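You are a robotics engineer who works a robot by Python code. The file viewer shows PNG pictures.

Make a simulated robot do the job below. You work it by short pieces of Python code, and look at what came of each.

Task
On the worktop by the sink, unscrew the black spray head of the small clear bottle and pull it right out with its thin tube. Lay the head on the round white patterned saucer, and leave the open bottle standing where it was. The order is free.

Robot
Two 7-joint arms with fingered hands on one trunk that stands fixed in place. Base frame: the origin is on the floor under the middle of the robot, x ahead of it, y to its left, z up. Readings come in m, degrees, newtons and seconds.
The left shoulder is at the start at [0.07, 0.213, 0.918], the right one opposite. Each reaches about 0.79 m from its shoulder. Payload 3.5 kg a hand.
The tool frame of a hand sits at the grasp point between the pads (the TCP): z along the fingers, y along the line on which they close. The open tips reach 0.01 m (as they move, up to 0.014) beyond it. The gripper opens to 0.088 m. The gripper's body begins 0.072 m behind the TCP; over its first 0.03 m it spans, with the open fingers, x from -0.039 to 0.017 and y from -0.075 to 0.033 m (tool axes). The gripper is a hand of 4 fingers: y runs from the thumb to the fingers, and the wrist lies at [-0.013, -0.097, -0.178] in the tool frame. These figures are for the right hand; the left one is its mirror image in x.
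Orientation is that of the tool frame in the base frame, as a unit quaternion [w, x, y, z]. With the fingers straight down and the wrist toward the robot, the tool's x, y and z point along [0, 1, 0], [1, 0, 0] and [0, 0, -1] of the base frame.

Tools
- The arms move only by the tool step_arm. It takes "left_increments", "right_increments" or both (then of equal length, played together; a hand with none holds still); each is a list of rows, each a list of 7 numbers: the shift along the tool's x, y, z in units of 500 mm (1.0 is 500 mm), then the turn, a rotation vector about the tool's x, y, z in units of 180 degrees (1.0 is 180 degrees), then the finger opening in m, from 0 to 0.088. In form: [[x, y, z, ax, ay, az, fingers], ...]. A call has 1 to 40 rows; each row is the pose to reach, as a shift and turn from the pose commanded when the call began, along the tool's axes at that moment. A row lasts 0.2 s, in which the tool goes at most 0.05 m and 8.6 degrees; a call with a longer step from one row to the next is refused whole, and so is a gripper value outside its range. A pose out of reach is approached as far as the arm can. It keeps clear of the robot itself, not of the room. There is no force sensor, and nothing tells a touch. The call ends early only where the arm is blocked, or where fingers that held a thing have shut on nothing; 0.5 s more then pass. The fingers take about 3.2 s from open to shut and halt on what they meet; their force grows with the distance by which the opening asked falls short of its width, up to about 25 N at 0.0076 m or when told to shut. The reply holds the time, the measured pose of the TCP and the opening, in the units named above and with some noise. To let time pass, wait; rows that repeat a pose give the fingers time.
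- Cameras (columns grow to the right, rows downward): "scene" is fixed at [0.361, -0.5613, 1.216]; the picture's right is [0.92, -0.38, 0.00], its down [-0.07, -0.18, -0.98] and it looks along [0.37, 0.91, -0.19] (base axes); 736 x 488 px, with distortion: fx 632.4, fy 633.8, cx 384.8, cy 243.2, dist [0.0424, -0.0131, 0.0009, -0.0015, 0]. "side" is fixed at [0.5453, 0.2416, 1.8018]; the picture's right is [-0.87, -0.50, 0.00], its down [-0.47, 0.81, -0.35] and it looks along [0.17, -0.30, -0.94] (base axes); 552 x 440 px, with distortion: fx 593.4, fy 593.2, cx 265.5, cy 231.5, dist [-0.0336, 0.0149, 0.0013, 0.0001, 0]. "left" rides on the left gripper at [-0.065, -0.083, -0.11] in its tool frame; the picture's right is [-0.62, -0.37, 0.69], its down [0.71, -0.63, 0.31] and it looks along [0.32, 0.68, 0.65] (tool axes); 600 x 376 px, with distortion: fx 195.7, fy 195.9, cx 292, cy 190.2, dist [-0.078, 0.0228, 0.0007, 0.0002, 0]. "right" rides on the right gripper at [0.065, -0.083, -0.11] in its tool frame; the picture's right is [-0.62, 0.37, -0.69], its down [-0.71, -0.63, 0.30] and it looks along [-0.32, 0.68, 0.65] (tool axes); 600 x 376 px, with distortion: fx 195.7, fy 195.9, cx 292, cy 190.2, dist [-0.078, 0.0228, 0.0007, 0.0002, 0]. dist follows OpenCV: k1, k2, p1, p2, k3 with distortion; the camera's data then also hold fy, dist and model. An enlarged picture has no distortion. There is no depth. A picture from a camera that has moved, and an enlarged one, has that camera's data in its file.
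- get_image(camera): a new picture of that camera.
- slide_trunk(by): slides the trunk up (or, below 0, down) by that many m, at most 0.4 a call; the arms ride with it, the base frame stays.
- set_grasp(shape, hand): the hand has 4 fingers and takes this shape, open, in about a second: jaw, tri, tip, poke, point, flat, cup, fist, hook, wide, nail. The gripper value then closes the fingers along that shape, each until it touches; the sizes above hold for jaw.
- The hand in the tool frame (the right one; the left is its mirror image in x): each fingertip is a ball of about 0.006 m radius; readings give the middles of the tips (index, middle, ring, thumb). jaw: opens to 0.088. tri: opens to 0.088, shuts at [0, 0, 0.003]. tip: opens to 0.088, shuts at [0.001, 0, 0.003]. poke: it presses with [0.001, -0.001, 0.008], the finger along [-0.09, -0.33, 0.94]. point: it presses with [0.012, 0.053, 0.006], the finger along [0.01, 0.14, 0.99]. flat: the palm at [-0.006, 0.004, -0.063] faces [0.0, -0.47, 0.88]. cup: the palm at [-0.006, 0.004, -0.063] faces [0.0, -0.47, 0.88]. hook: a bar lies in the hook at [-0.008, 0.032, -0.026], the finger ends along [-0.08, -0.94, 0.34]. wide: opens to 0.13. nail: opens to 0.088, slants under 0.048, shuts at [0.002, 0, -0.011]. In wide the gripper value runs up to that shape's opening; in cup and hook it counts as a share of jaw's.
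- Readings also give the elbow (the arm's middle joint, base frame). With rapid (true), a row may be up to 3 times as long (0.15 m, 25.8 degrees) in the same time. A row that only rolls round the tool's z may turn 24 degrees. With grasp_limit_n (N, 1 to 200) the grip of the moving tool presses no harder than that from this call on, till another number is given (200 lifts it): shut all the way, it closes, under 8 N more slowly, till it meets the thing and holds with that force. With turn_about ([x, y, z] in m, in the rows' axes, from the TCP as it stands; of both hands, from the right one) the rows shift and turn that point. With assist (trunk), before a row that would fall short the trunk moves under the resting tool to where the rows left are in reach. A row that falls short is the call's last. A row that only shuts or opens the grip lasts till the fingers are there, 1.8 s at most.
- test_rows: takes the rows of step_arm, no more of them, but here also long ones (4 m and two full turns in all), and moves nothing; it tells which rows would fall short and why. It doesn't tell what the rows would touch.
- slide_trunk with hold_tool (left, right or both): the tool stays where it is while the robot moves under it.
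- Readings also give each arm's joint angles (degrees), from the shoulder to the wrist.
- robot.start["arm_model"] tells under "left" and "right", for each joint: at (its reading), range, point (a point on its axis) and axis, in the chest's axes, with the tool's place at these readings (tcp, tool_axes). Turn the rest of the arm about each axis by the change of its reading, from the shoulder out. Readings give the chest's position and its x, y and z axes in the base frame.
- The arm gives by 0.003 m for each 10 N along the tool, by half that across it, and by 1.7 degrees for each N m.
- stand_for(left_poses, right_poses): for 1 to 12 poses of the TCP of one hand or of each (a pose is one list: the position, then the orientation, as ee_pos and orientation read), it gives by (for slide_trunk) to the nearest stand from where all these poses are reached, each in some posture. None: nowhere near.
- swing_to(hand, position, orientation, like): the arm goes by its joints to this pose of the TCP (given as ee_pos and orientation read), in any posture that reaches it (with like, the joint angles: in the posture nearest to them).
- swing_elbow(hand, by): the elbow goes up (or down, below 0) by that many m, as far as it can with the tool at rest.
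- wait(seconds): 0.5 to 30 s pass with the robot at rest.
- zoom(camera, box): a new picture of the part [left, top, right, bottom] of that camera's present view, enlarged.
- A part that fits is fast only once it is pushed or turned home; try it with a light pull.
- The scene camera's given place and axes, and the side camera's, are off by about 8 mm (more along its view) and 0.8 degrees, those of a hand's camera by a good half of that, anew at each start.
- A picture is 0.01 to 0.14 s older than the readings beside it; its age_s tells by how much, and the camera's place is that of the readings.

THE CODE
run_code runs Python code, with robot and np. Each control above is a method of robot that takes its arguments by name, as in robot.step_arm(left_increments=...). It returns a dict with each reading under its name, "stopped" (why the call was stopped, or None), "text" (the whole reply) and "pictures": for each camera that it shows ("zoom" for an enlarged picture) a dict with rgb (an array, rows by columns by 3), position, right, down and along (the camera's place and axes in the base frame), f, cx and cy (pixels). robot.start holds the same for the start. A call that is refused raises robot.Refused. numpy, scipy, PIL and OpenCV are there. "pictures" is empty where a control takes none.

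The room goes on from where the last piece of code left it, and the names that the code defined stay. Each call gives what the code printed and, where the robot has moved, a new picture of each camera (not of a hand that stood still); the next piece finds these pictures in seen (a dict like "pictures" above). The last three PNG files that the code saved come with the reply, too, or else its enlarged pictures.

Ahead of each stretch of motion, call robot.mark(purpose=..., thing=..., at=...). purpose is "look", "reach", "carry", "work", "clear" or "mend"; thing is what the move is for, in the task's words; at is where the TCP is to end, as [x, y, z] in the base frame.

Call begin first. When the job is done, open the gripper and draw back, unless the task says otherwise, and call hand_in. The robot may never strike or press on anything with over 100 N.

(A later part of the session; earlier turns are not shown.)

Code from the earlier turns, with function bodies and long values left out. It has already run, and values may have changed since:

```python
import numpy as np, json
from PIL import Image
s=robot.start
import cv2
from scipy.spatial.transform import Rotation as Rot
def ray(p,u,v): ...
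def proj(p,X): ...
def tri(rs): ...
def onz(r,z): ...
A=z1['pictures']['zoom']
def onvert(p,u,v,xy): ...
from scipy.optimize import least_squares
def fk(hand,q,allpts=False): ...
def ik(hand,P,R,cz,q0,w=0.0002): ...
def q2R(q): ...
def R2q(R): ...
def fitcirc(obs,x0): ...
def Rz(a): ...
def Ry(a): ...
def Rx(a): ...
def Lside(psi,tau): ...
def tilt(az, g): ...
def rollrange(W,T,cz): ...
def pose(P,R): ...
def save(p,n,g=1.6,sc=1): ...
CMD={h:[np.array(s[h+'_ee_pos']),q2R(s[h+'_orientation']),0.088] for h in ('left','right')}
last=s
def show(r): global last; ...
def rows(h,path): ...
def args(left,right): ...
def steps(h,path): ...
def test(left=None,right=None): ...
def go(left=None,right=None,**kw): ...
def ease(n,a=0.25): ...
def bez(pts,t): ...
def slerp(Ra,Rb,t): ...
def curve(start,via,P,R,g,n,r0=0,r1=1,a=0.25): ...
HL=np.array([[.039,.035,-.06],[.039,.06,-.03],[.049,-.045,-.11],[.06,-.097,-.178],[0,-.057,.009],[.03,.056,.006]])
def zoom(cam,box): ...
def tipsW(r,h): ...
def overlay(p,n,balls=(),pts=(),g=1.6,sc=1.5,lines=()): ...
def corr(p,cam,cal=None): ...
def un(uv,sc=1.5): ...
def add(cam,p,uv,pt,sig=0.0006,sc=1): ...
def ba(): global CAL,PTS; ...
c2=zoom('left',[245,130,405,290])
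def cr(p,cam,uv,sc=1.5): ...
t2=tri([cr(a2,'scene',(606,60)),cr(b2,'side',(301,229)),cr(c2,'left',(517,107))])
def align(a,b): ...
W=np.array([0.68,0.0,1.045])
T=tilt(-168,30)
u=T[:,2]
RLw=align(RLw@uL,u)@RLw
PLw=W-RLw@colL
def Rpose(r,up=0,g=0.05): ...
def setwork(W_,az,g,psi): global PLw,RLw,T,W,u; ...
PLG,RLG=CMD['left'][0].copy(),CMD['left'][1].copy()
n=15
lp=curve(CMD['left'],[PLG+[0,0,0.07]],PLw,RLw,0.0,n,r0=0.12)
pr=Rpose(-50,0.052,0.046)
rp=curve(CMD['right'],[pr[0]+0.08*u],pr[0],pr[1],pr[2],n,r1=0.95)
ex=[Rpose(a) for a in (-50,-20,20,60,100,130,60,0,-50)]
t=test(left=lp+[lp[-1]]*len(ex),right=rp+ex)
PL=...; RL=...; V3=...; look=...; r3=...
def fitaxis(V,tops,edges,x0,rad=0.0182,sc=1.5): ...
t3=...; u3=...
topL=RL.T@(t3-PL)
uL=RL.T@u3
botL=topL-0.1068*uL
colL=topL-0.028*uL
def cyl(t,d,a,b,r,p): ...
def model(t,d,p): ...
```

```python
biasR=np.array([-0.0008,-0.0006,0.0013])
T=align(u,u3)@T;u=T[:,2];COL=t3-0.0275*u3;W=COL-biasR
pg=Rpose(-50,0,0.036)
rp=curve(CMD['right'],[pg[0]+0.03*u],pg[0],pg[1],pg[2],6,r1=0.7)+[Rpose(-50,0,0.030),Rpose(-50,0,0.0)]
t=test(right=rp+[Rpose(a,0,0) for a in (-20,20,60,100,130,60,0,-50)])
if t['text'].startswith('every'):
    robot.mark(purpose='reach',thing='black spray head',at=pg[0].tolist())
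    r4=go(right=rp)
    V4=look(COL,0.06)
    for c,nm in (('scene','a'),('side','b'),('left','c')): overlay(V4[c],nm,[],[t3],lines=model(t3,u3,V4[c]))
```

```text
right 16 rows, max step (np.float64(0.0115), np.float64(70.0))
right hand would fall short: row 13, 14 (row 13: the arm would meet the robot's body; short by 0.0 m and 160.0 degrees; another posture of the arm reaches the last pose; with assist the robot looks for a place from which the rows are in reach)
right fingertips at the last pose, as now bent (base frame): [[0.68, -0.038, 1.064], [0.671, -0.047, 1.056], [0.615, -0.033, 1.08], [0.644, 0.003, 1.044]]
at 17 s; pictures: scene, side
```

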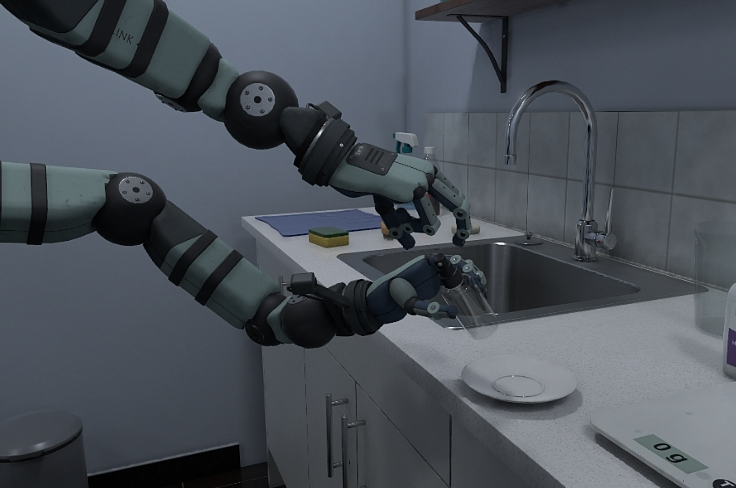

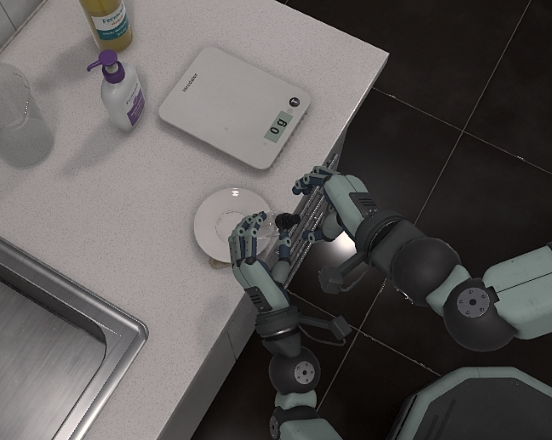

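```python
def rows(h,path):
    P0_,R0_,_=CMD[h];out=[];prev=np.zeros(3)
    for P,R,g in path:
        v=Rot.from_matrix(R0_.T@R).as_rotvec();n=np.linalg.norm(v)
        if n>1e-6:
            v2=v*(n-2*np.pi)/n
            if np.linalg.norm(v2-prev)<np.linalg.norm(v-prev): v=v2
        prev=v;out.append([float(x) for x in np.r_[R0_.T@(P-P0_)/0.5,v/np.pi,g]])
    return out
t=test(right=rp+[Rpose(a,0,0) for a in (-20,20,60,100,129,60,0,-50)])
if t['text'].startswith('every'):
    robot.mark(purpose='reach',thing='black spray head',at=pg[0].tolist())
    r4=go(right=rp)
    V4=look(COL,0.06)
    for c,nm in (('scene','a'),('side','b'),('left','c')): overlay(V4[c],nm,[],[t3],lines=model(t3,u3,V4[c]))
```

```text
right 16 rows, max step (np.float64(0.0115), np.float64(69.0))
every row is in reach
right fingertips at the last pose, as now bent (base frame): [[0.68, -0.038, 1.064], [0.671, -0.047, 1.056], [0.615, -0.033, 1.08], [0.644, 0.003, 1.044]]
t 20.6 stopped None chest [0.0043, 0.0014, 1.1382]
left [ 0.6774 -0.0137  1.0271] err mm [-1.6  0.5  2.4] deg [ 0.  -0.1 -0.1] w 0.0263 q [87.7, 15.1, 39.7, 60.1, -59.5, 18.5, -15.4] elb [0.3585, 0.2726, 1.1058]
   tips [[-0.0054, 0.0207, 0.0036], [0.0093, 0.0208, 0.0039], [0.0223, 0.021, -0.0002], [-0.0006, -0.0209, 0.0018]]
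right [ 0.6572 -0.0195  1.054 ] err mm [-2.   0.1  0.9] deg [0.1 0.3 0.1] w 0.0145 q [127.0, -18.6, 42.0, 68.6, 68.6, 3.9, 55.0] elb [0.303, -0.1011, 1.288]
   tips [[0.0084, 0.0139, 0.0036], [-0.0076, 0.0132, 0.0031], [-0.021, -0.006, -0.0498], [-0.0001, -0.0135, 0.0022]]
at 21 s; pictures: scene, right, side, a.png, b.png, c.png
```

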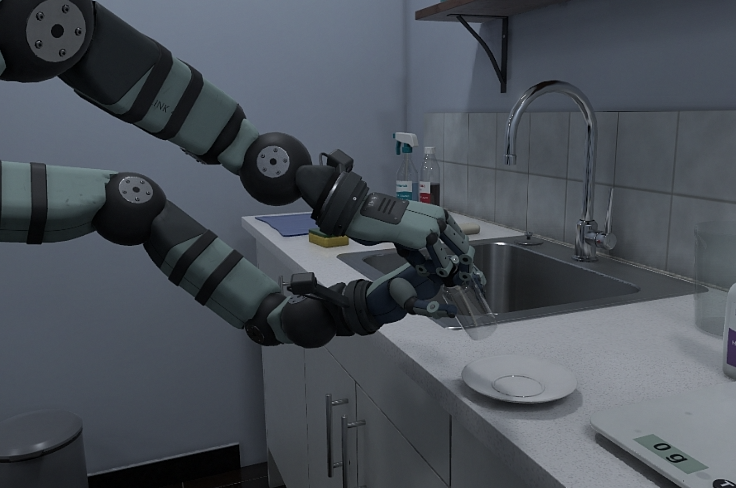

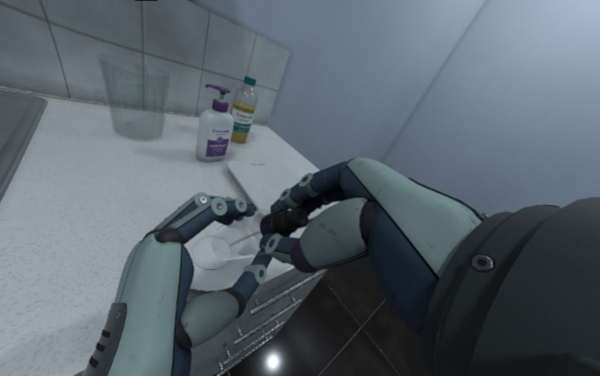

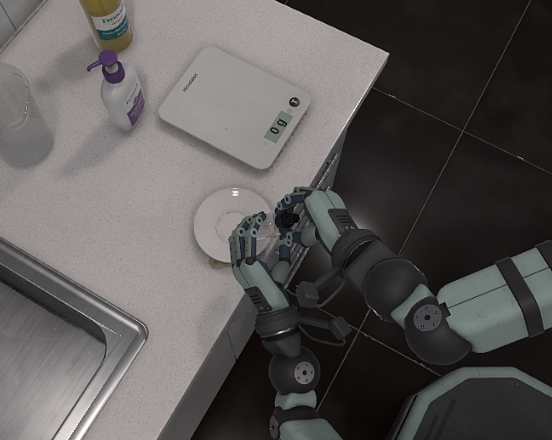

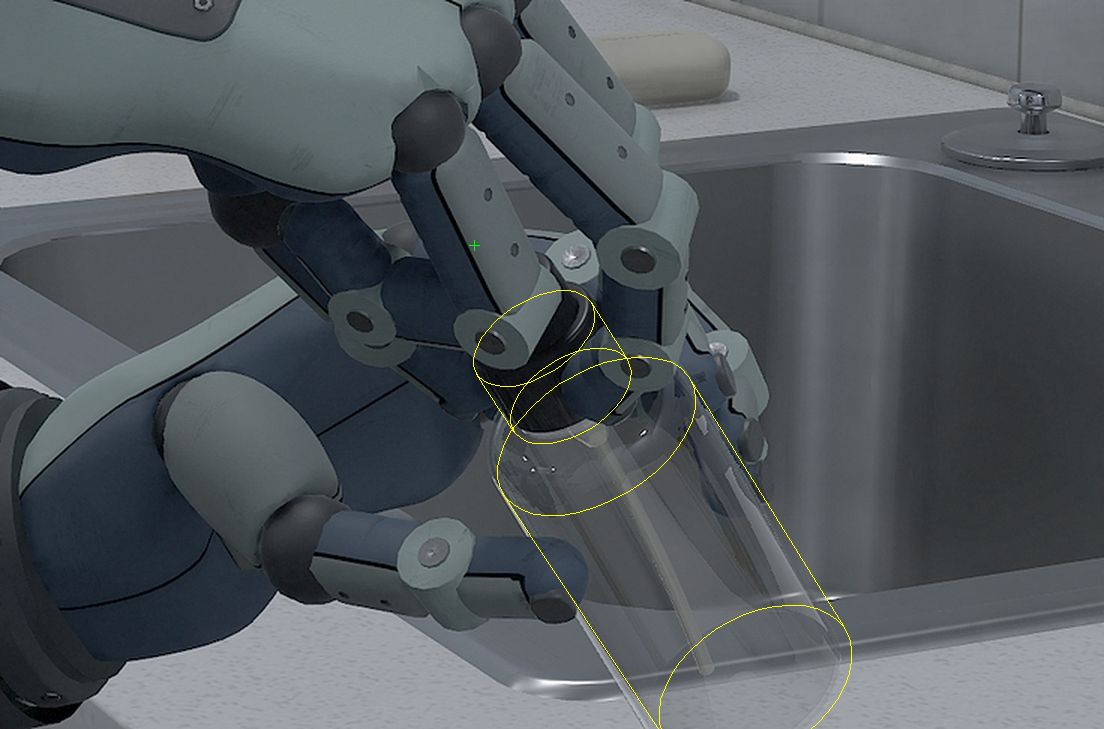

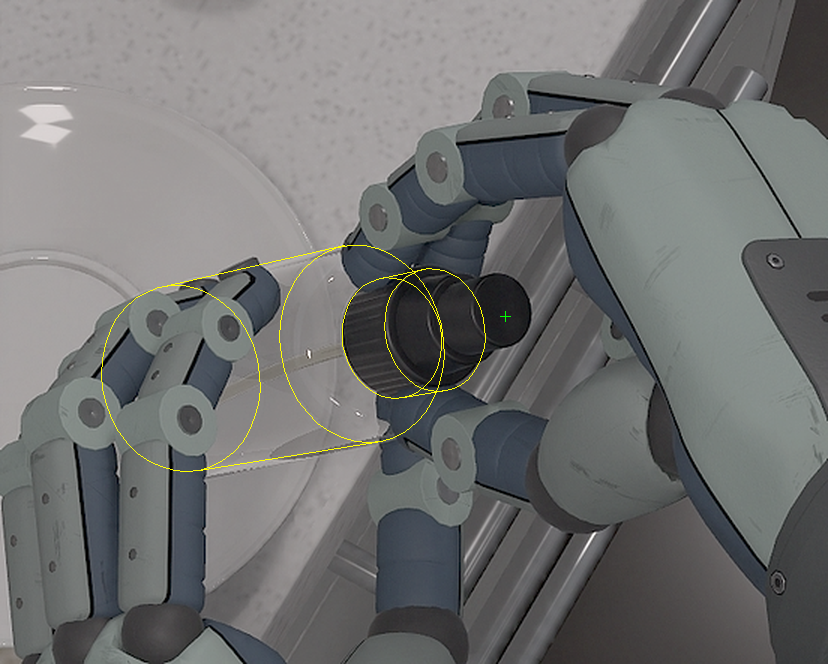

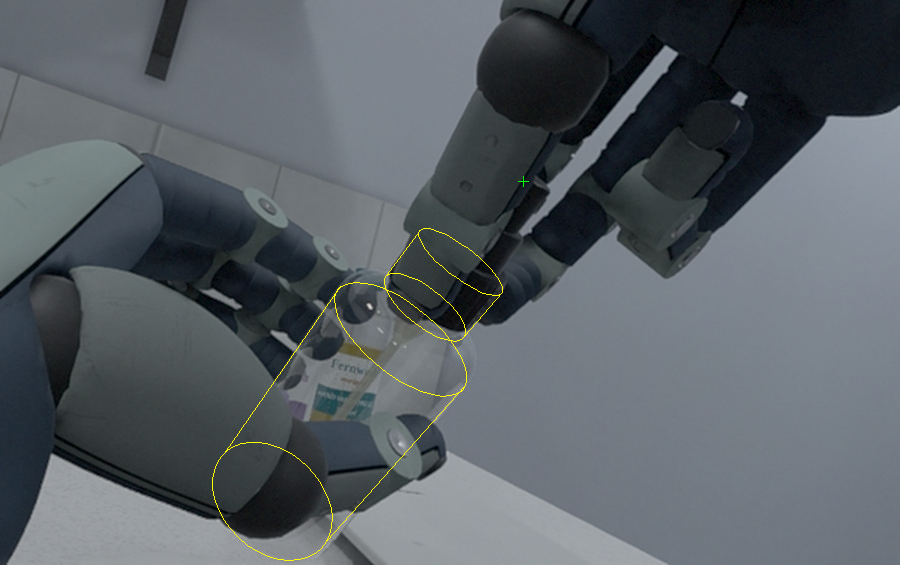

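```python
def stroke(a0,a1,h0,h1,g,n,a=0.15): return [Rpose(a0+(a1-a0)*t,h0+(h1-h0)*t,g) for t in ease(n,a)]
rp=stroke(-50,129,0,0.001,0.0,25)
robot.mark(purpose='work',thing='black spray head',at=rp[-1][0].tolist())
t=test(right=rp)
if t['text'].startswith('every'):
    r5=go(right=rp)
    V5=look(COL,0.06)
    for c,nm in (('scene','a'),('right','b'),('left','c')): overlay(V5[c],nm,[],[t3],lines=model(t3,u3,V5[c]))
```

```text
right 25 rows, max step (np.float64(0.0), np.float64(8.42))
every row is in reach
right fingertips at the last pose, as now bent (base frame): [[0.647, -0.013, 1.044], [0.657, -0.005, 1.053], [0.645, -0.018, 1.108], [0.666, -0.031, 1.057]]
t 26.5 stopped stopped in row 25 (right hand): the held thing left the tool; the commanded pose is now the measured one chest [0.0049, 0.0008, 1.1385]
left [ 0.6805 -0.0147  1.0255] err mm [ 1.5 -0.5  0.8] deg [ 0.   0.5 -0.1] w 0.0257 q [87.9, 15.0, 39.7, 60.2, -59.0, 18.8, -15.5] elb [0.3585, 0.2726, 1.1058]
   tips [[-0.0025, 0.0229, 0.0029], [0.0093, 0.0208, 0.0039], [0.023, 0.0199, -0.0007], [-0.0022, -0.0209, 0.0021]]
right [ 0.6576 -0.021   1.055 ] err mm [-1.  -1.3  1.1] deg [-0.1  0.2 -0.3] w 0.0 q [112.9, -2.1, 11.5, 29.4, -53.4, -60.6, -81.2] elb [0.3558, -0.1974, 1.2243]
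   tips [[0.008, -0.0011, 0.0015], [-0.0069, 0.0046, 0.0031], [-0.021, -0.006, -0.0498], [0.0005, 0.0044, -0.0009]]
at 26 s; pictures: scene, right, side, a.png, b.png, c.png
```

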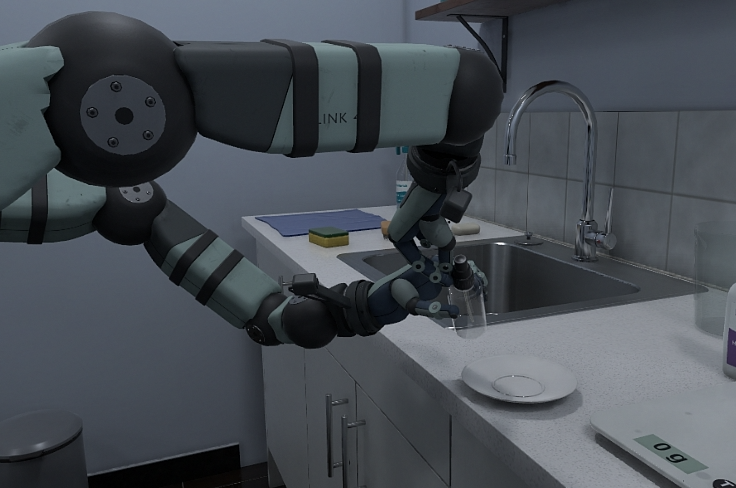

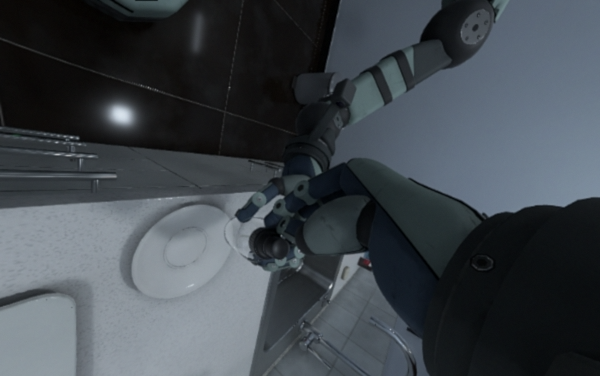

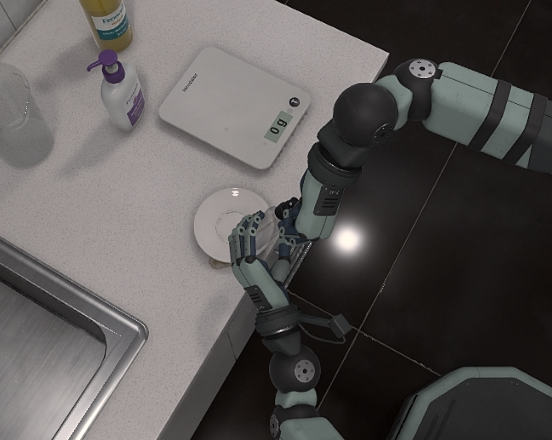

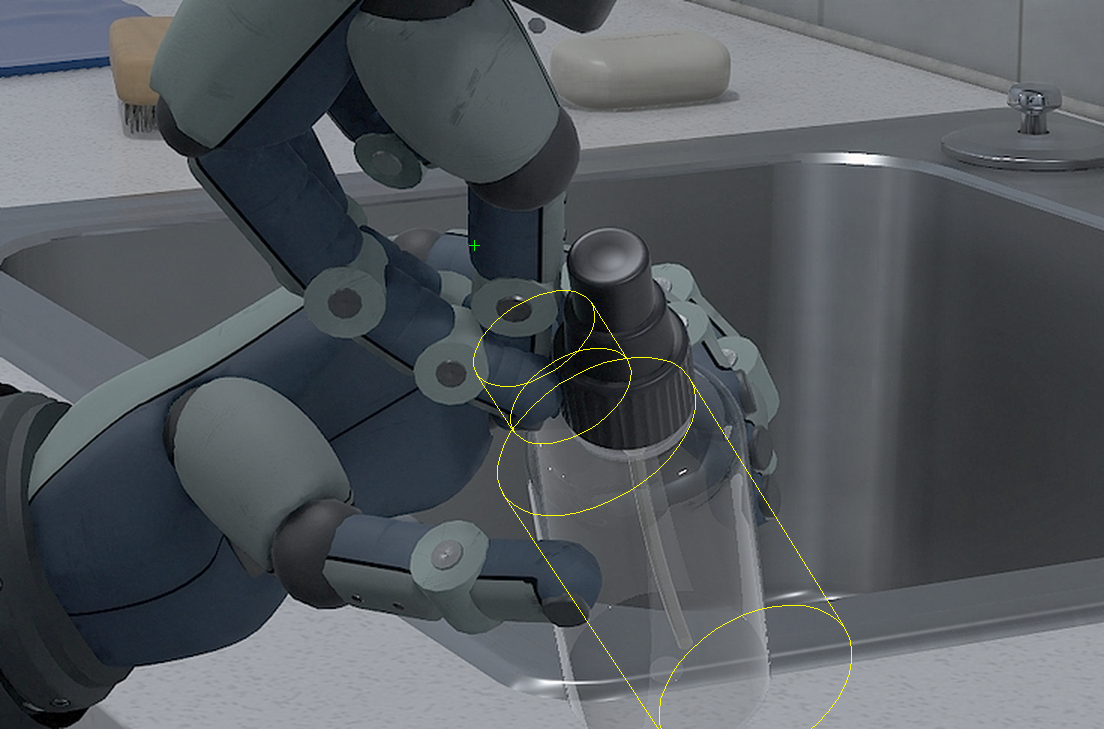

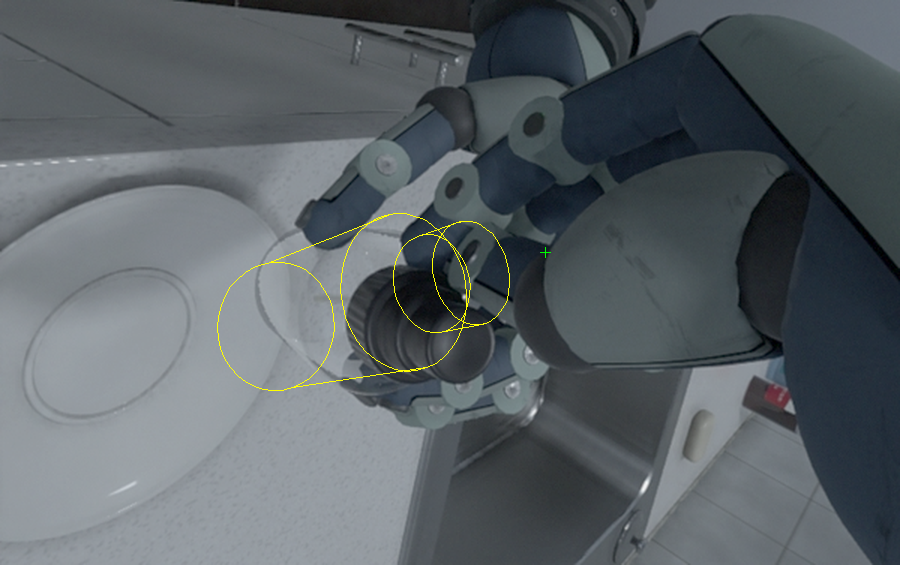

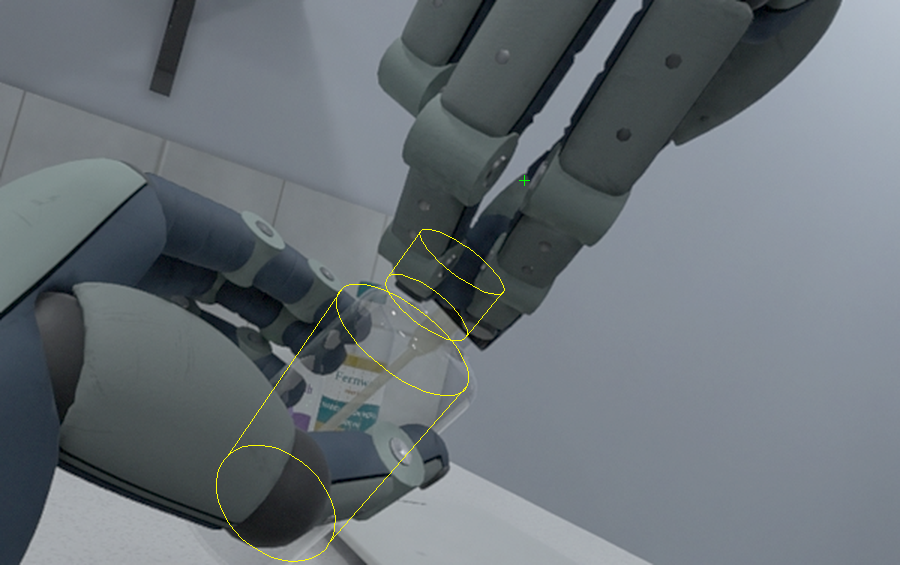

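```python
print(r5['text'])
V6=look(np.array([0.675,-0.027,1.03]),0.06)
for c,nm in (('scene','a'),('side','b'),('right','c')): overlay(V6[c],nm,[],[],g=1.9)
```

```text
clock: 26.5
left_ee_pos: [0.6805, -0.0147, 1.0255]
left_orientation: [0.645, 0.591, 0.435, -0.212]
left_gripper_width: 0.0257
left_shape: jaw
left_fingertips: [[-0.0025, 0.0229, 0.0029], [0.0093, 0.0208, 0.0039], [0.023, 0.0199, -0.0007], [-0.0022, -0.0209, 0.0021]]
left_joint angles: [87.9, 15.0, 39.7, 60.2, -59.0, 18.8, -15.5]
left_elbow: [0.3585, 0.2726, 1.1058]
right_ee_pos: [0.6576, -0.021, 1.055]
right_orientation: [0.298, -0.314, 0.9, -0.048]
right_gripper_width: 0.0
right_shape: tri
right_fingertips: [[0.008, -0.0011, 0.0015], [-0.0069, 0.0046, 0.0031], [-0.021, -0.006, -0.0498], [0.0005, 0.0044, -0.0009]]
right_joint angles: [112.9, -2.1, 11.5, 29.4, -53.4, -60.6, -81.2]
right_elbow: [0.3558, -0.1974, 1.2243]
right joints allow a turn about the tool's z of: [150.0, -20.0]
trunk travel left (down, up): [-0.701, 0.139]
chest position: [0.0049, 0.0008, 1.1385]
chest axes: [[1.0, 0.0, -0.0045], [0.0, 1.0, -0.0002], [0.0045, 0.0002, 1.0]]
stopped in row 25 (right hand): the held thing left the tool; the commanded pose is now the measured one
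at 26 s; pictures: a.png, b.png, c.png
```

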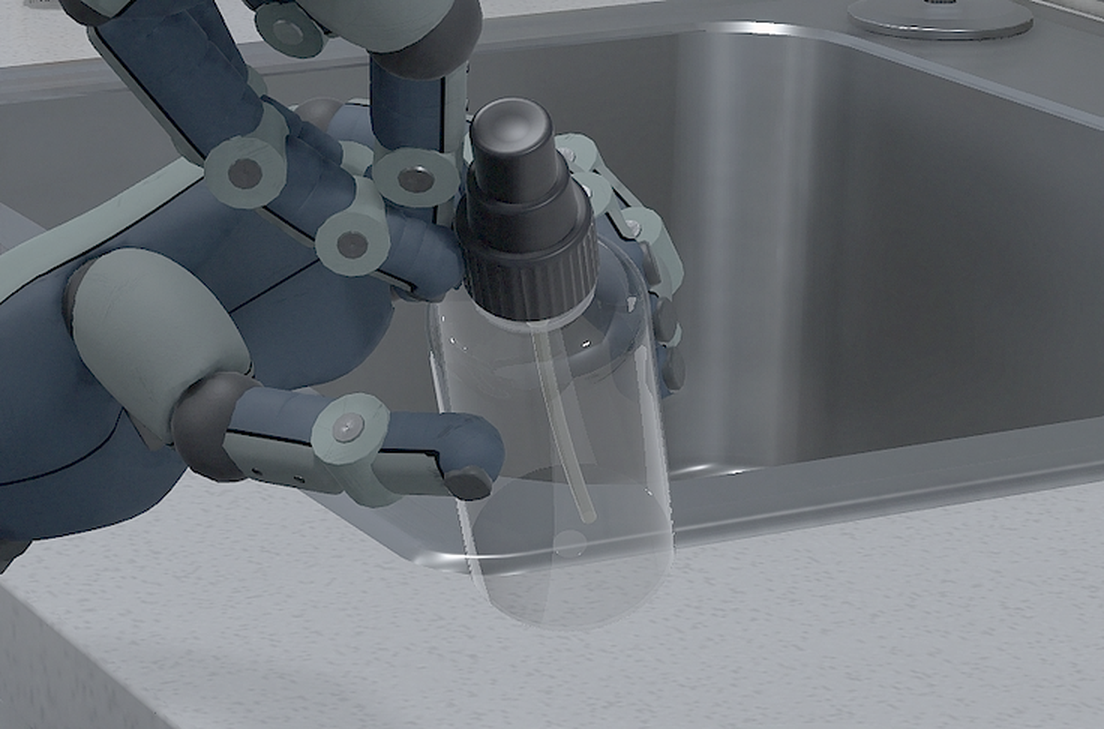

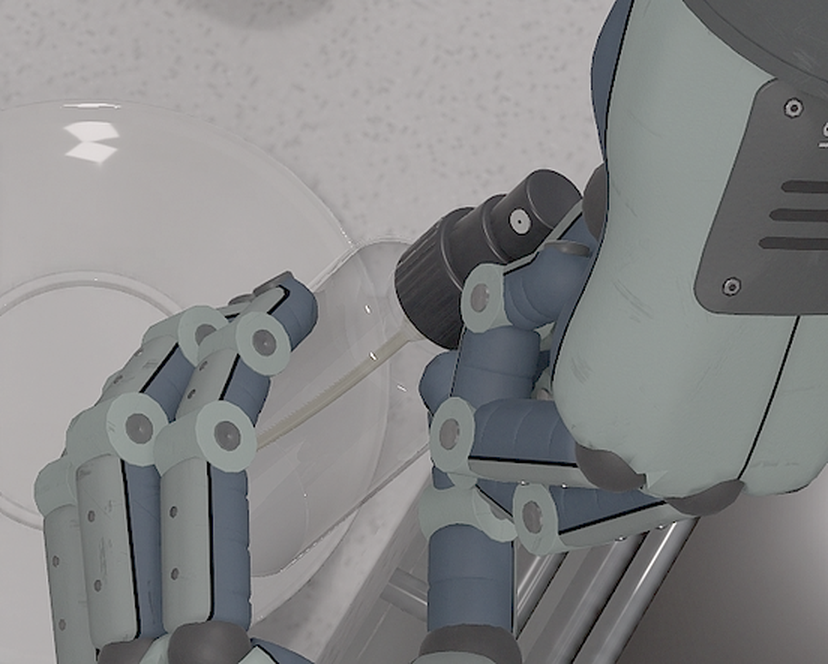

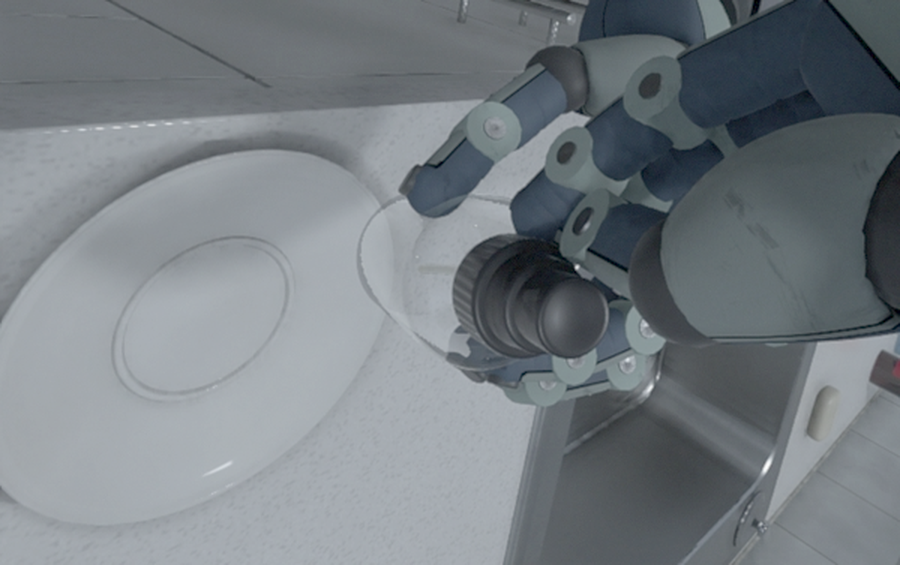

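```python
t6,u6=fitaxis(V6,[('scene',(511,127)),('side',(553,200)),('right',(574,317))],[('scene',(432,350)),('scene',(469,565)),('scene',(652,310)),('scene',(673,520)),('side',(330,268)),('side',(380,488)),('side',(310,556)),('right',(400,325)),('right',(470,196))],np.r_[t3+[0,-.02,0],u3+[0,-.3,0]])
PL=np.array(r5['left_ee_pos']);RL=q2R(r5['left_orientation']);PR=np.array(r5['right_ee_pos']);RR=q2R(r5['right_orientation'])
print(t6,u6,np.degrees(np.arccos(u6@u3)))
print('in left',RL.T@(t6-PL),RL.T@u6,'in right',RR.T@(t6-0.028*u6-PR),RR.T@u6)
def tipsrel(r,h,t,d):
    R=q2R(r['left_orientation']);e1=R[:,1]-d*(R[:,1]@d);e1/=np.linalg.norm(e1);e2=np.cross(d,e1)
    for X in tipsW(r,h):
        v=X-t;print(h,'below top %.4f radius %.4f angle %.0f'%(-v@d,np.hypot(v@e1,v@e2),np.degrees(np.arctan2(v@e2,v@e1))))
tipsrel(r5,'left',t6,u6);tipsrel(r5,'right',t6,u6);print('before');tipsrel(r3,'left',t3,u3)
def nozzle(p,uv,t,d,r):
    o,e=ray(p,*un(uv));a=np.cross(e,d);b=np.cross(o-t,d);k=np.roots([a@a,2*a@b,b@b-0.0066**2]).real.min();v=o+k*e-t
    R=q2R(r['left_orientation']);e1=R[:,1]-d*(R[:,1]@d);e1/=np.linalg.norm(e1);e2=np.cross(d,e1)
    return round(np.degrees(np.arctan2(v@e2,v@e1))),round(-v@d,4)
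print(nozzle(V3['scene'],(465,290),t3,u3,r3),nozzle(V6['side'],(519,221),t6,u6,r5))
for c,nm in (('scene','a'),('side','b'),('left','c')): overlay(V6[c],nm,[],[t6],lines=model(t6,u6,V6[c]),g=1.9)
```

```text
res mm [ 0.5 -0.1  0.6 -0.1 -0.5  0.2 -0.6  0.4  0.   0.  -0.2 -0.1 -0.3 -0.
 -0.5  0.7  0.2 -0.5  0. ]
[ 0.6576 -0.0441  1.0751] [-0.3551 -0.4244  0.8329] 22.369414139755385
in left [-0.0595  0.0044  0.0169] [-0.9674  0.1122  0.2271] in right [ 0.0021 -0.0134  0.0071] [ 0.0523 -0.376  -0.9251]
left below top 0.0563 radius 0.0250 angle 1
left below top 0.0677 radius 0.0243 angle -7
left below top 0.0821 radius 0.0249 angle -4
left below top 0.0617 radius 0.0186 angle 176
right below top 0.0271 radius 0.0147 angle 136
right below top 0.0315 radius 0.0202 angle 87
right below top -0.0207 radius 0.0382 angle 70
right below top 0.0273 radius 0.0196 angle 108
before
left below top 0.0529 radius 0.0216 angle -2
left below top 0.0672 radius 0.0219 angle 3
left below top 0.0803 radius 0.0231 angle 14
left below top 0.0597 radius 0.0207 angle 179
(-145, np.float64(0.0035)) (41, np.float64(0.0035))
at 26 s; pictures: a.png, b.png, c.png
```

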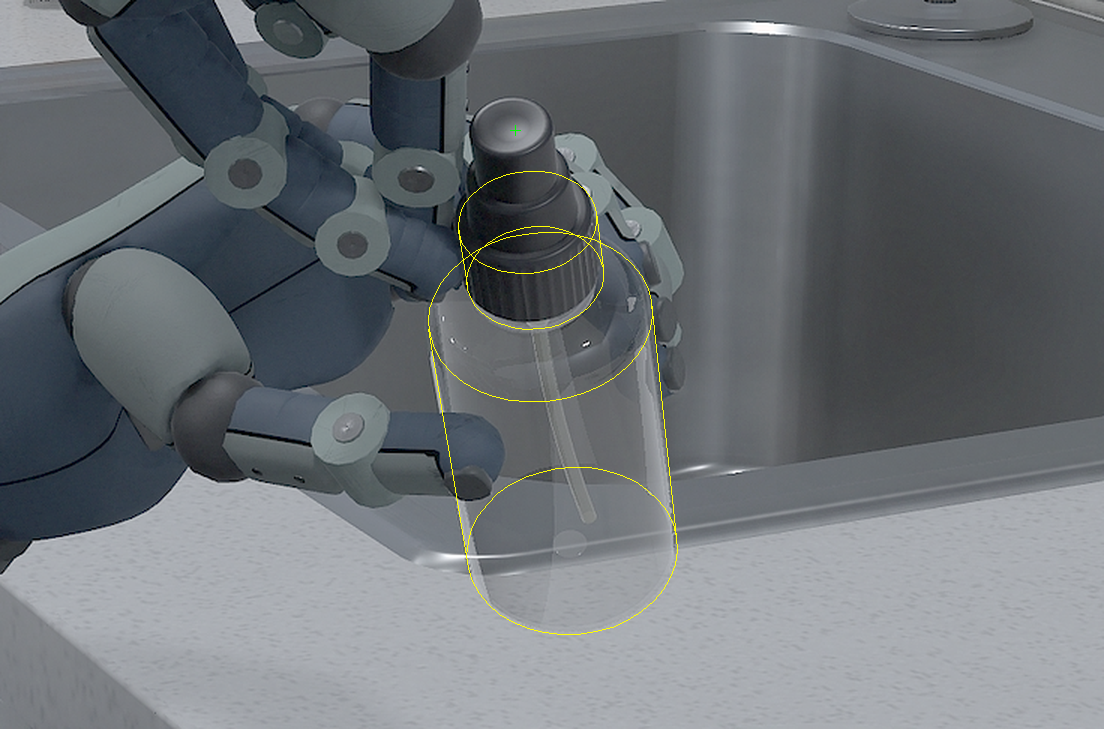

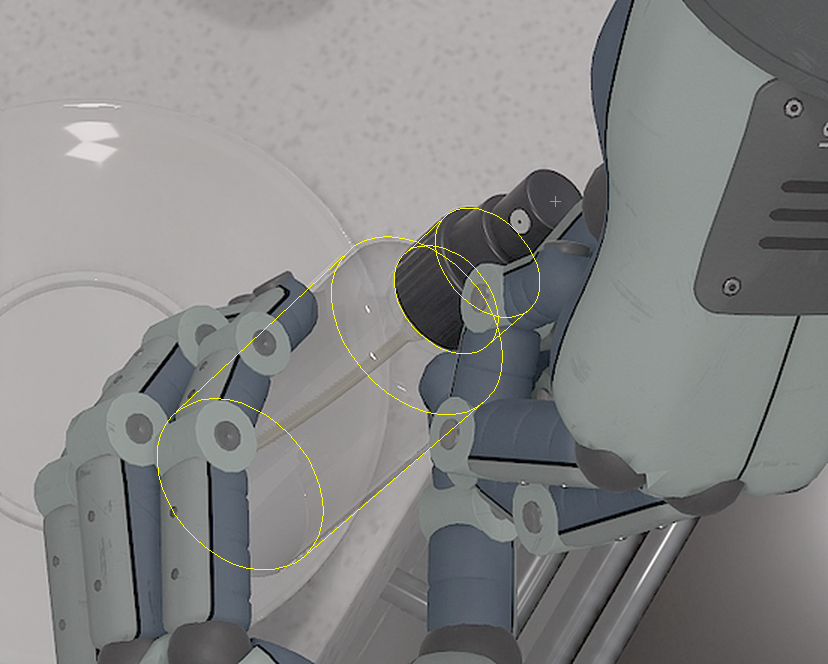

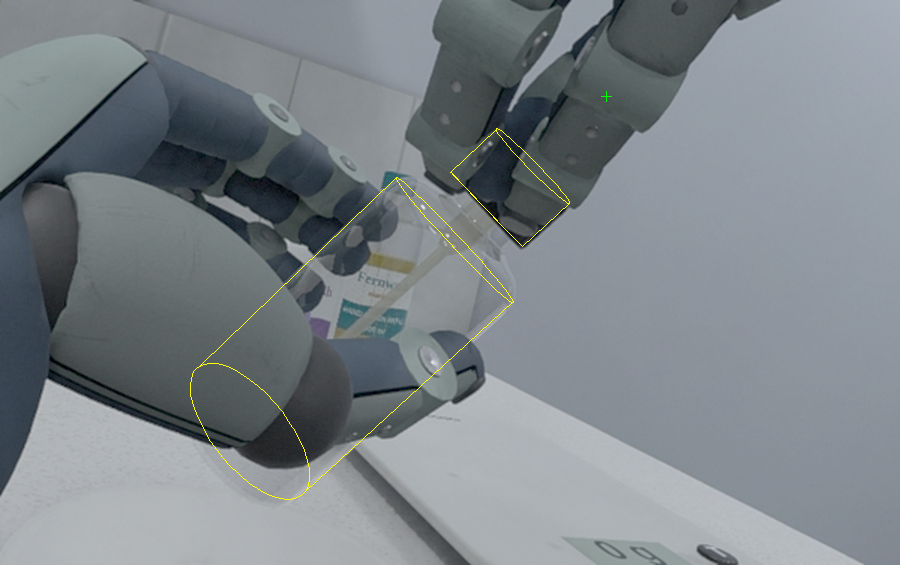

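```python
CT={}
for h in ('left','right'):
    p=s['pictures'][h];R=q2R(s[h+'_orientation']);M=np.array([p['right'],p['down'],p['along']]).T
    CT[h]=(np.array([-0.065 if h=='left' else 0.065,-0.083,-0.11]),R.T@M)
def tcpnow(h,n=1):
    Ps=[]
    for i in range(n):
        p=robot.get_image(camera=h)['pictures'][h];M=np.array([p['right'],p['down'],p['along']]).T
        R=Rot.from_matrix(M@CT[h][1].T).as_matrix();Ps.append(p['position']-R@CT[h][0])
    return np.mean(Ps,0),R
for h in CT: print(h,tcpnow(h)[0],r5[h+'_ee_pos'])
V7=look(t6-0.03*u6,0.035)
for c,nm in (('scene','a'),('right','b'),('left','c')): overlay(V7[c],nm,np.r_[tipsW(r5,'left'),tipsW(r5,'right')],[],g=2.0)
```

```text
left [ 0.6785 -0.0151  1.0249] [0.6805, -0.0147, 1.0255]
right [ 0.6569 -0.0217  1.0551] [0.6576, -0.021, 1.055]
at 26 s; pictures: a.png, b.png, c.png
```

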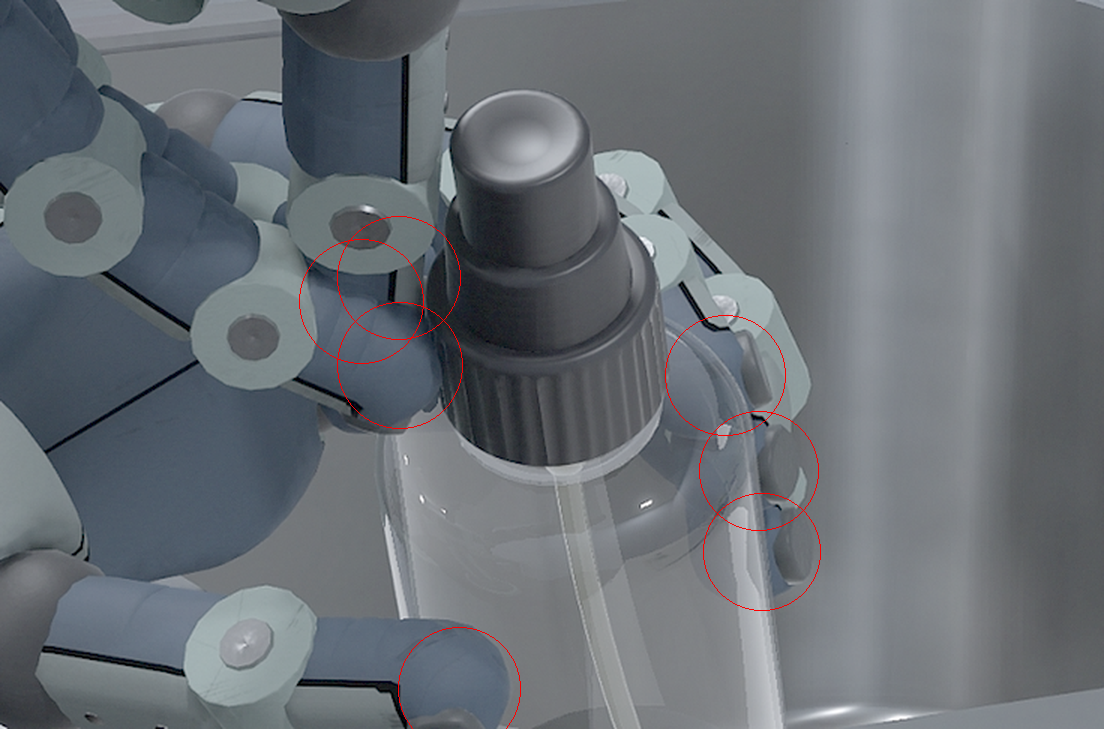

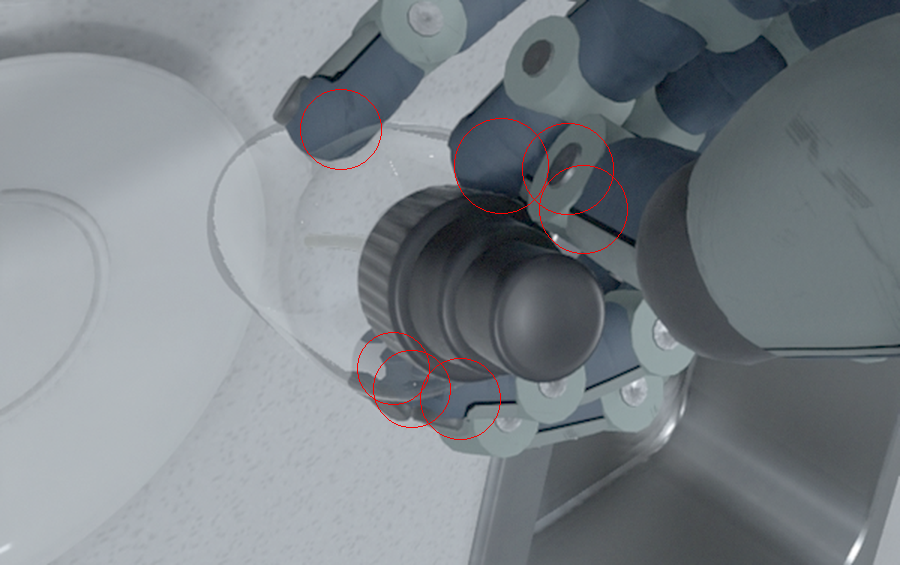

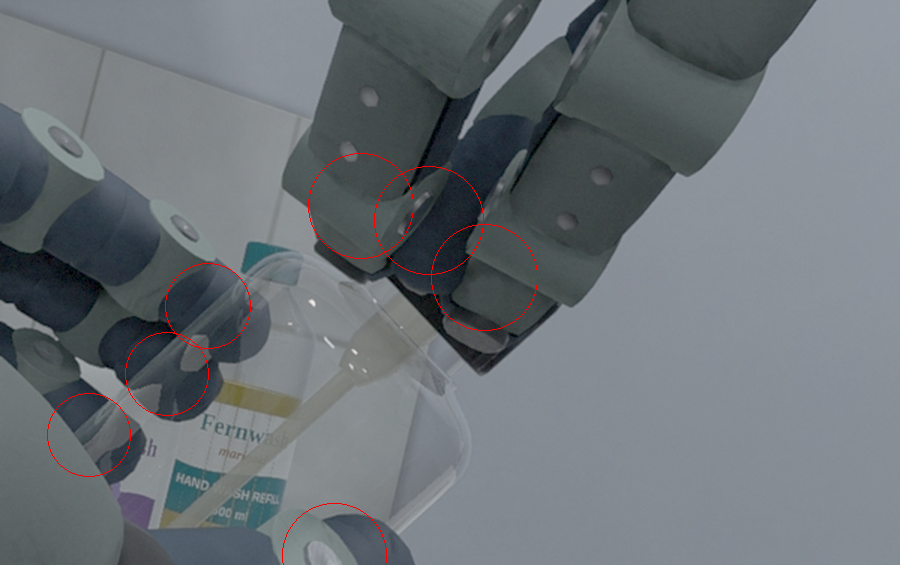

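```python
CMD['right']=[(tcpnow('right')[0]+PR)/2,RR,0.0]
P0r=CMD['right'][0];away=RR[:,1]-u6*(RR[:,1]@u6);away/=np.linalg.norm(away)
T3=T.copy();T=align(u3,u6)@T3;u=T[:,2];COL=t6-0.0275*u6;W=COL.copy();GP=np.array([0.0003,0.0012,0.003])
up=P0r+0.006*away+0.046*u6
p1=curve(CMD['right'],[P0r+0.008*away+0.008*u6],up,RR,0.0,5,a=0.3)
pre=Rpose(-50,0.046,0.042)
R129=Rpose(129)[1];dR=RR@R129.T
p2=[]
for t in ease(25,0.12):
    P,R,g=Rpose(129-179*t,0.046,0)
    p2.append((up+(pre[0]-up)*t,slerp(dR,np.eye(3),t)@R,0.042*min(1,t*2.5)))
rp=p1+p2
robot.mark(purpose='mend',thing='black spray head',at=Rpose(-50)[0].tolist())
t=test(right=rp+[Rpose(-50,0,.04)])
if t['text'].startswith('every'):
    r8=go(right=rp)
    V8=look(t6-0.04*u6,0.075)
    for c,nm in (('scene','a'),('side','b'),('left','c')): overlay(V8[c],nm,tipsW(r8,'right'),[t6],lines=model(t6,u6,V8[c]),g=1.9)
```

```text
right 31 rows, max step (np.float64(0.046), np.float64(8.21))
every row is in reach
right fingertips at the last pose, as now bent (base frame): [[0.669, -0.027, 1.058], [0.665, -0.039, 1.048], [0.63, -0.062, 1.085], [0.667, -0.036, 1.055]]
t 32.8 stopped None chest [0.0041, -0.0005, 1.1381]
left [ 0.677  -0.0152  1.0256] err mm [-2.  -1.   0.9] deg [ 0.1  0.3 -0.1] w 0.0259 q [87.8, 15.1, 39.7, 60.3, -59.2, 18.7, -15.5] elb [0.3585, 0.2726, 1.1058]
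   tips [[-0.0044, 0.0214, 0.0027], [0.0094, 0.0207, 0.0027], [0.0234, 0.0216, -0.0003], [0.0003, -0.0218, 0.0021]]
right [ 0.6471 -0.053   1.0943] err mm [-1.8 -0.5  1.4] deg [-0.3 -0.1  0.1] w 0.0403 q [143.7, -4.9, 29.4, 84.9, 33.8, -11.8, 55.2] elb [0.265, -0.1716, 1.3589]
   tips [[0.0067, 0.0267, 0.0035], [-0.0079, 0.0271, 0.0029], [-0.0211, -0.0062, -0.0472], [0.0003, -0.0273, 0.0028]]
at 33 s; pictures: scene, right, side, a.png, b.png, c.png
```

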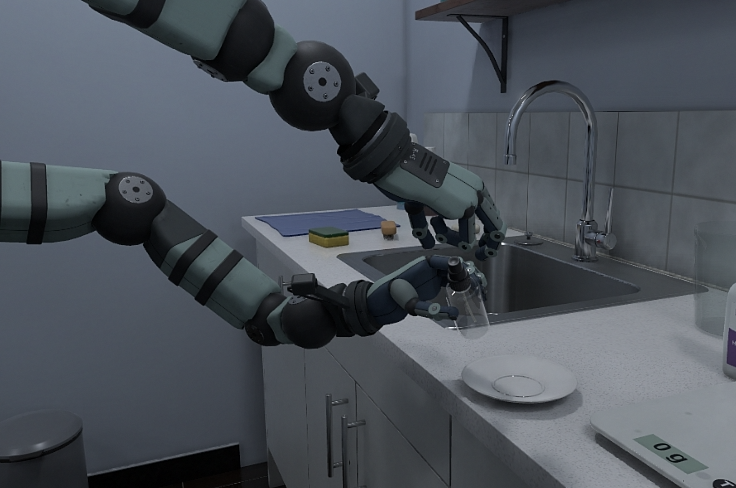

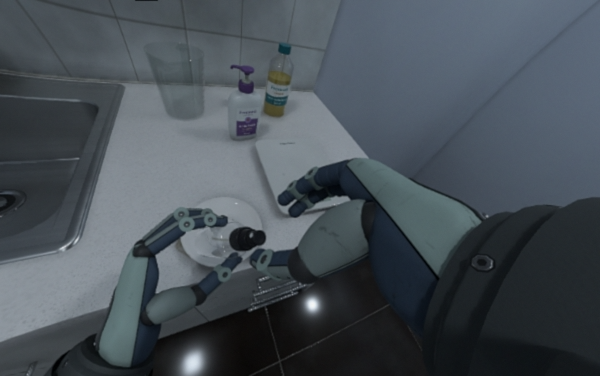

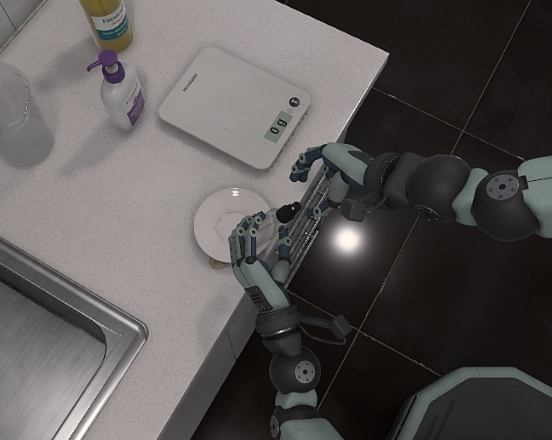

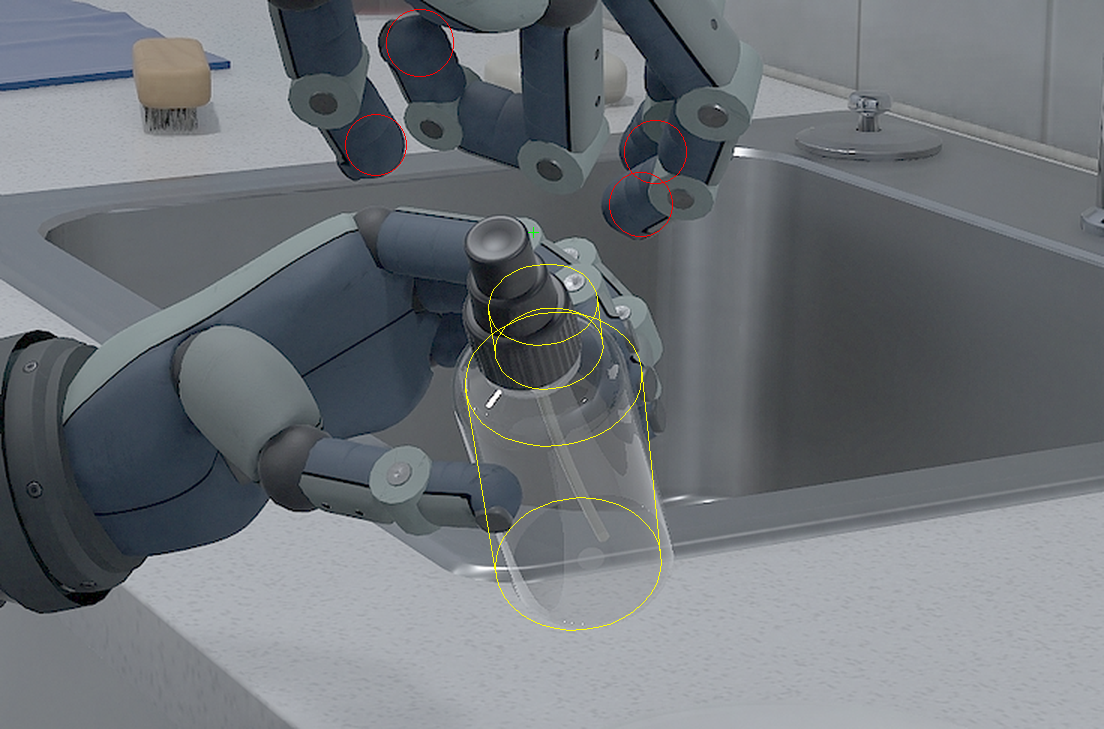

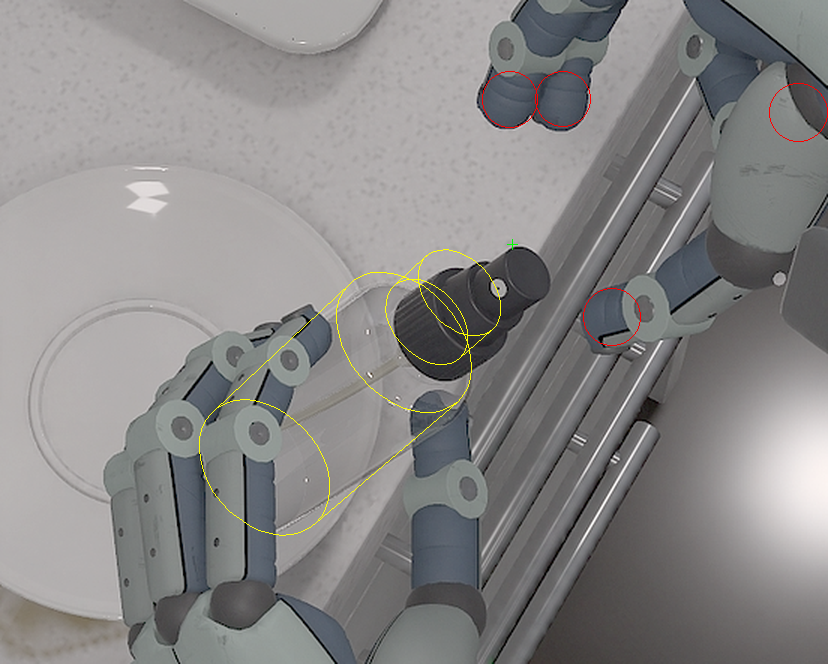

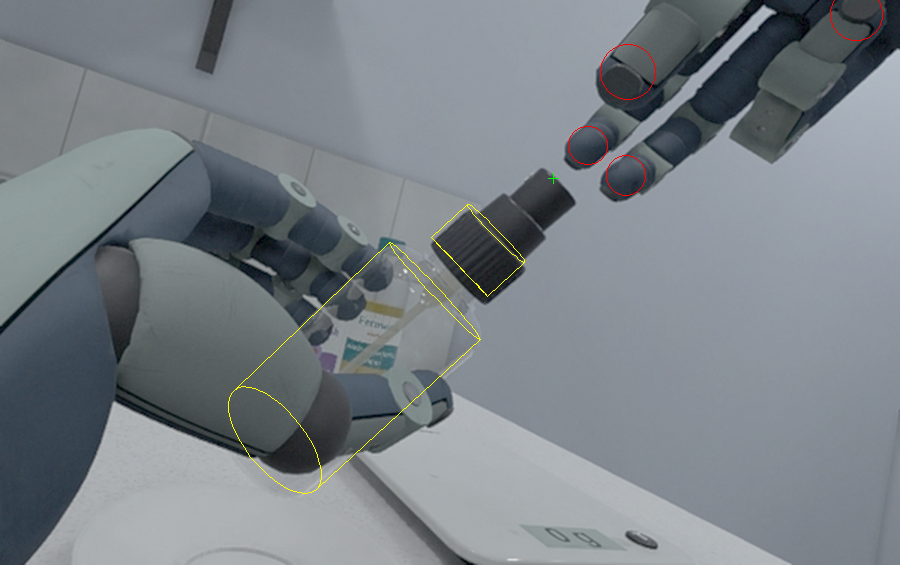

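```python
t8,u8=fitaxis(V8,[('scene',(497,241)),('side',(527,271))],[('scene',(457,410)),('scene',(500,570)),('scene',(634,370)),('scene',(672,540)),('side',(345,297)),('side',(390,466)),('side',(300,520))],np.r_[t6,u6])
PL=np.array(r8['left_ee_pos']);RL=q2R(r8['left_orientation'])
print(t8,u8,np.degrees(np.arccos(u8@u3)),'in left',RL.T@(t8-PL),RL.T@u8);tipsrel(r8,'left',t8,u8)
print(nozzle(V8['side'],(499,288),t8,u8,r8))
def rect(p,t,d,a=-0.008,b=0.115,hw=0.026,res=8000):
    # picture resampled on the plane through the axis, 8 px per mm
    n=np.cross(t-p['position'],d);n/=np.linalg.norm(n)
    aa,ww=np.meshgrid(np.arange(a,b,1/res),np.arange(-hw,hw,1/res),indexing='ij')
    X=t-aa[...,None]*d+ww[...,None]*n;uv=proj(p,X.reshape(-1,3)).reshape(*aa.shape,2).astype(np.float32)
    im=cv2.remap(p['rgb'],uv[...,0],uv[...,1],cv2.INTER_CUBIC);im=(255*(im/255.)**(1/1.8)).astype(np.uint8)
    for k in range(int(np.ceil(a*200)),int(b*200)+1):
        y=int(round((k*0.005-a)*res));cv2.line(im,(0,y),(14,y),(255,255,0));cv2.putText(im,str(k*5),(16,y+4),0,0.4,(255,255,0))
    return im
Z8=look(t8-0.04*u8,0.045,('left','side'))
Image.fromarray(np.hstack([rect(corr(A,'scene'),PTS['top'],np.array([0,0,1.]),b=.06,res=10000,hw=.022),rect(corr(c2,'left'),t2[0],RLG@np.array([-0.9945,0.0589,-0.0866]),b=.06,res=10000,hw=.022),rect(Z8['left'],t8,u8,b=.06,res=10000,hw=.022)])).save('a.png')
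overlay(Z8['left'],'b',g=1.3)
```

```text
res mm [-0.1  0.3  0.7 -0.  -0.   0.  -0.2  0.9  0.9 -0.1  1.   0.8 -0.3  0. ]
[ 0.6522 -0.0408  1.0734] [-0.4072 -0.3067  0.8603] 15.258984303030848 in left [-0.0581  0.0026  0.013 ] [-0.9888  0.1106  0.1006]
left below top 0.0521 radius 0.0252 angle 11
left below top 0.0658 radius 0.0257 angle 8
left below top 0.0799 radius 0.0284 angle 10
left below top 0.0616 radius 0.0184 angle 164
(47, np.float64(0.0033))
at 33 s; pictures: a.png, b.png
```

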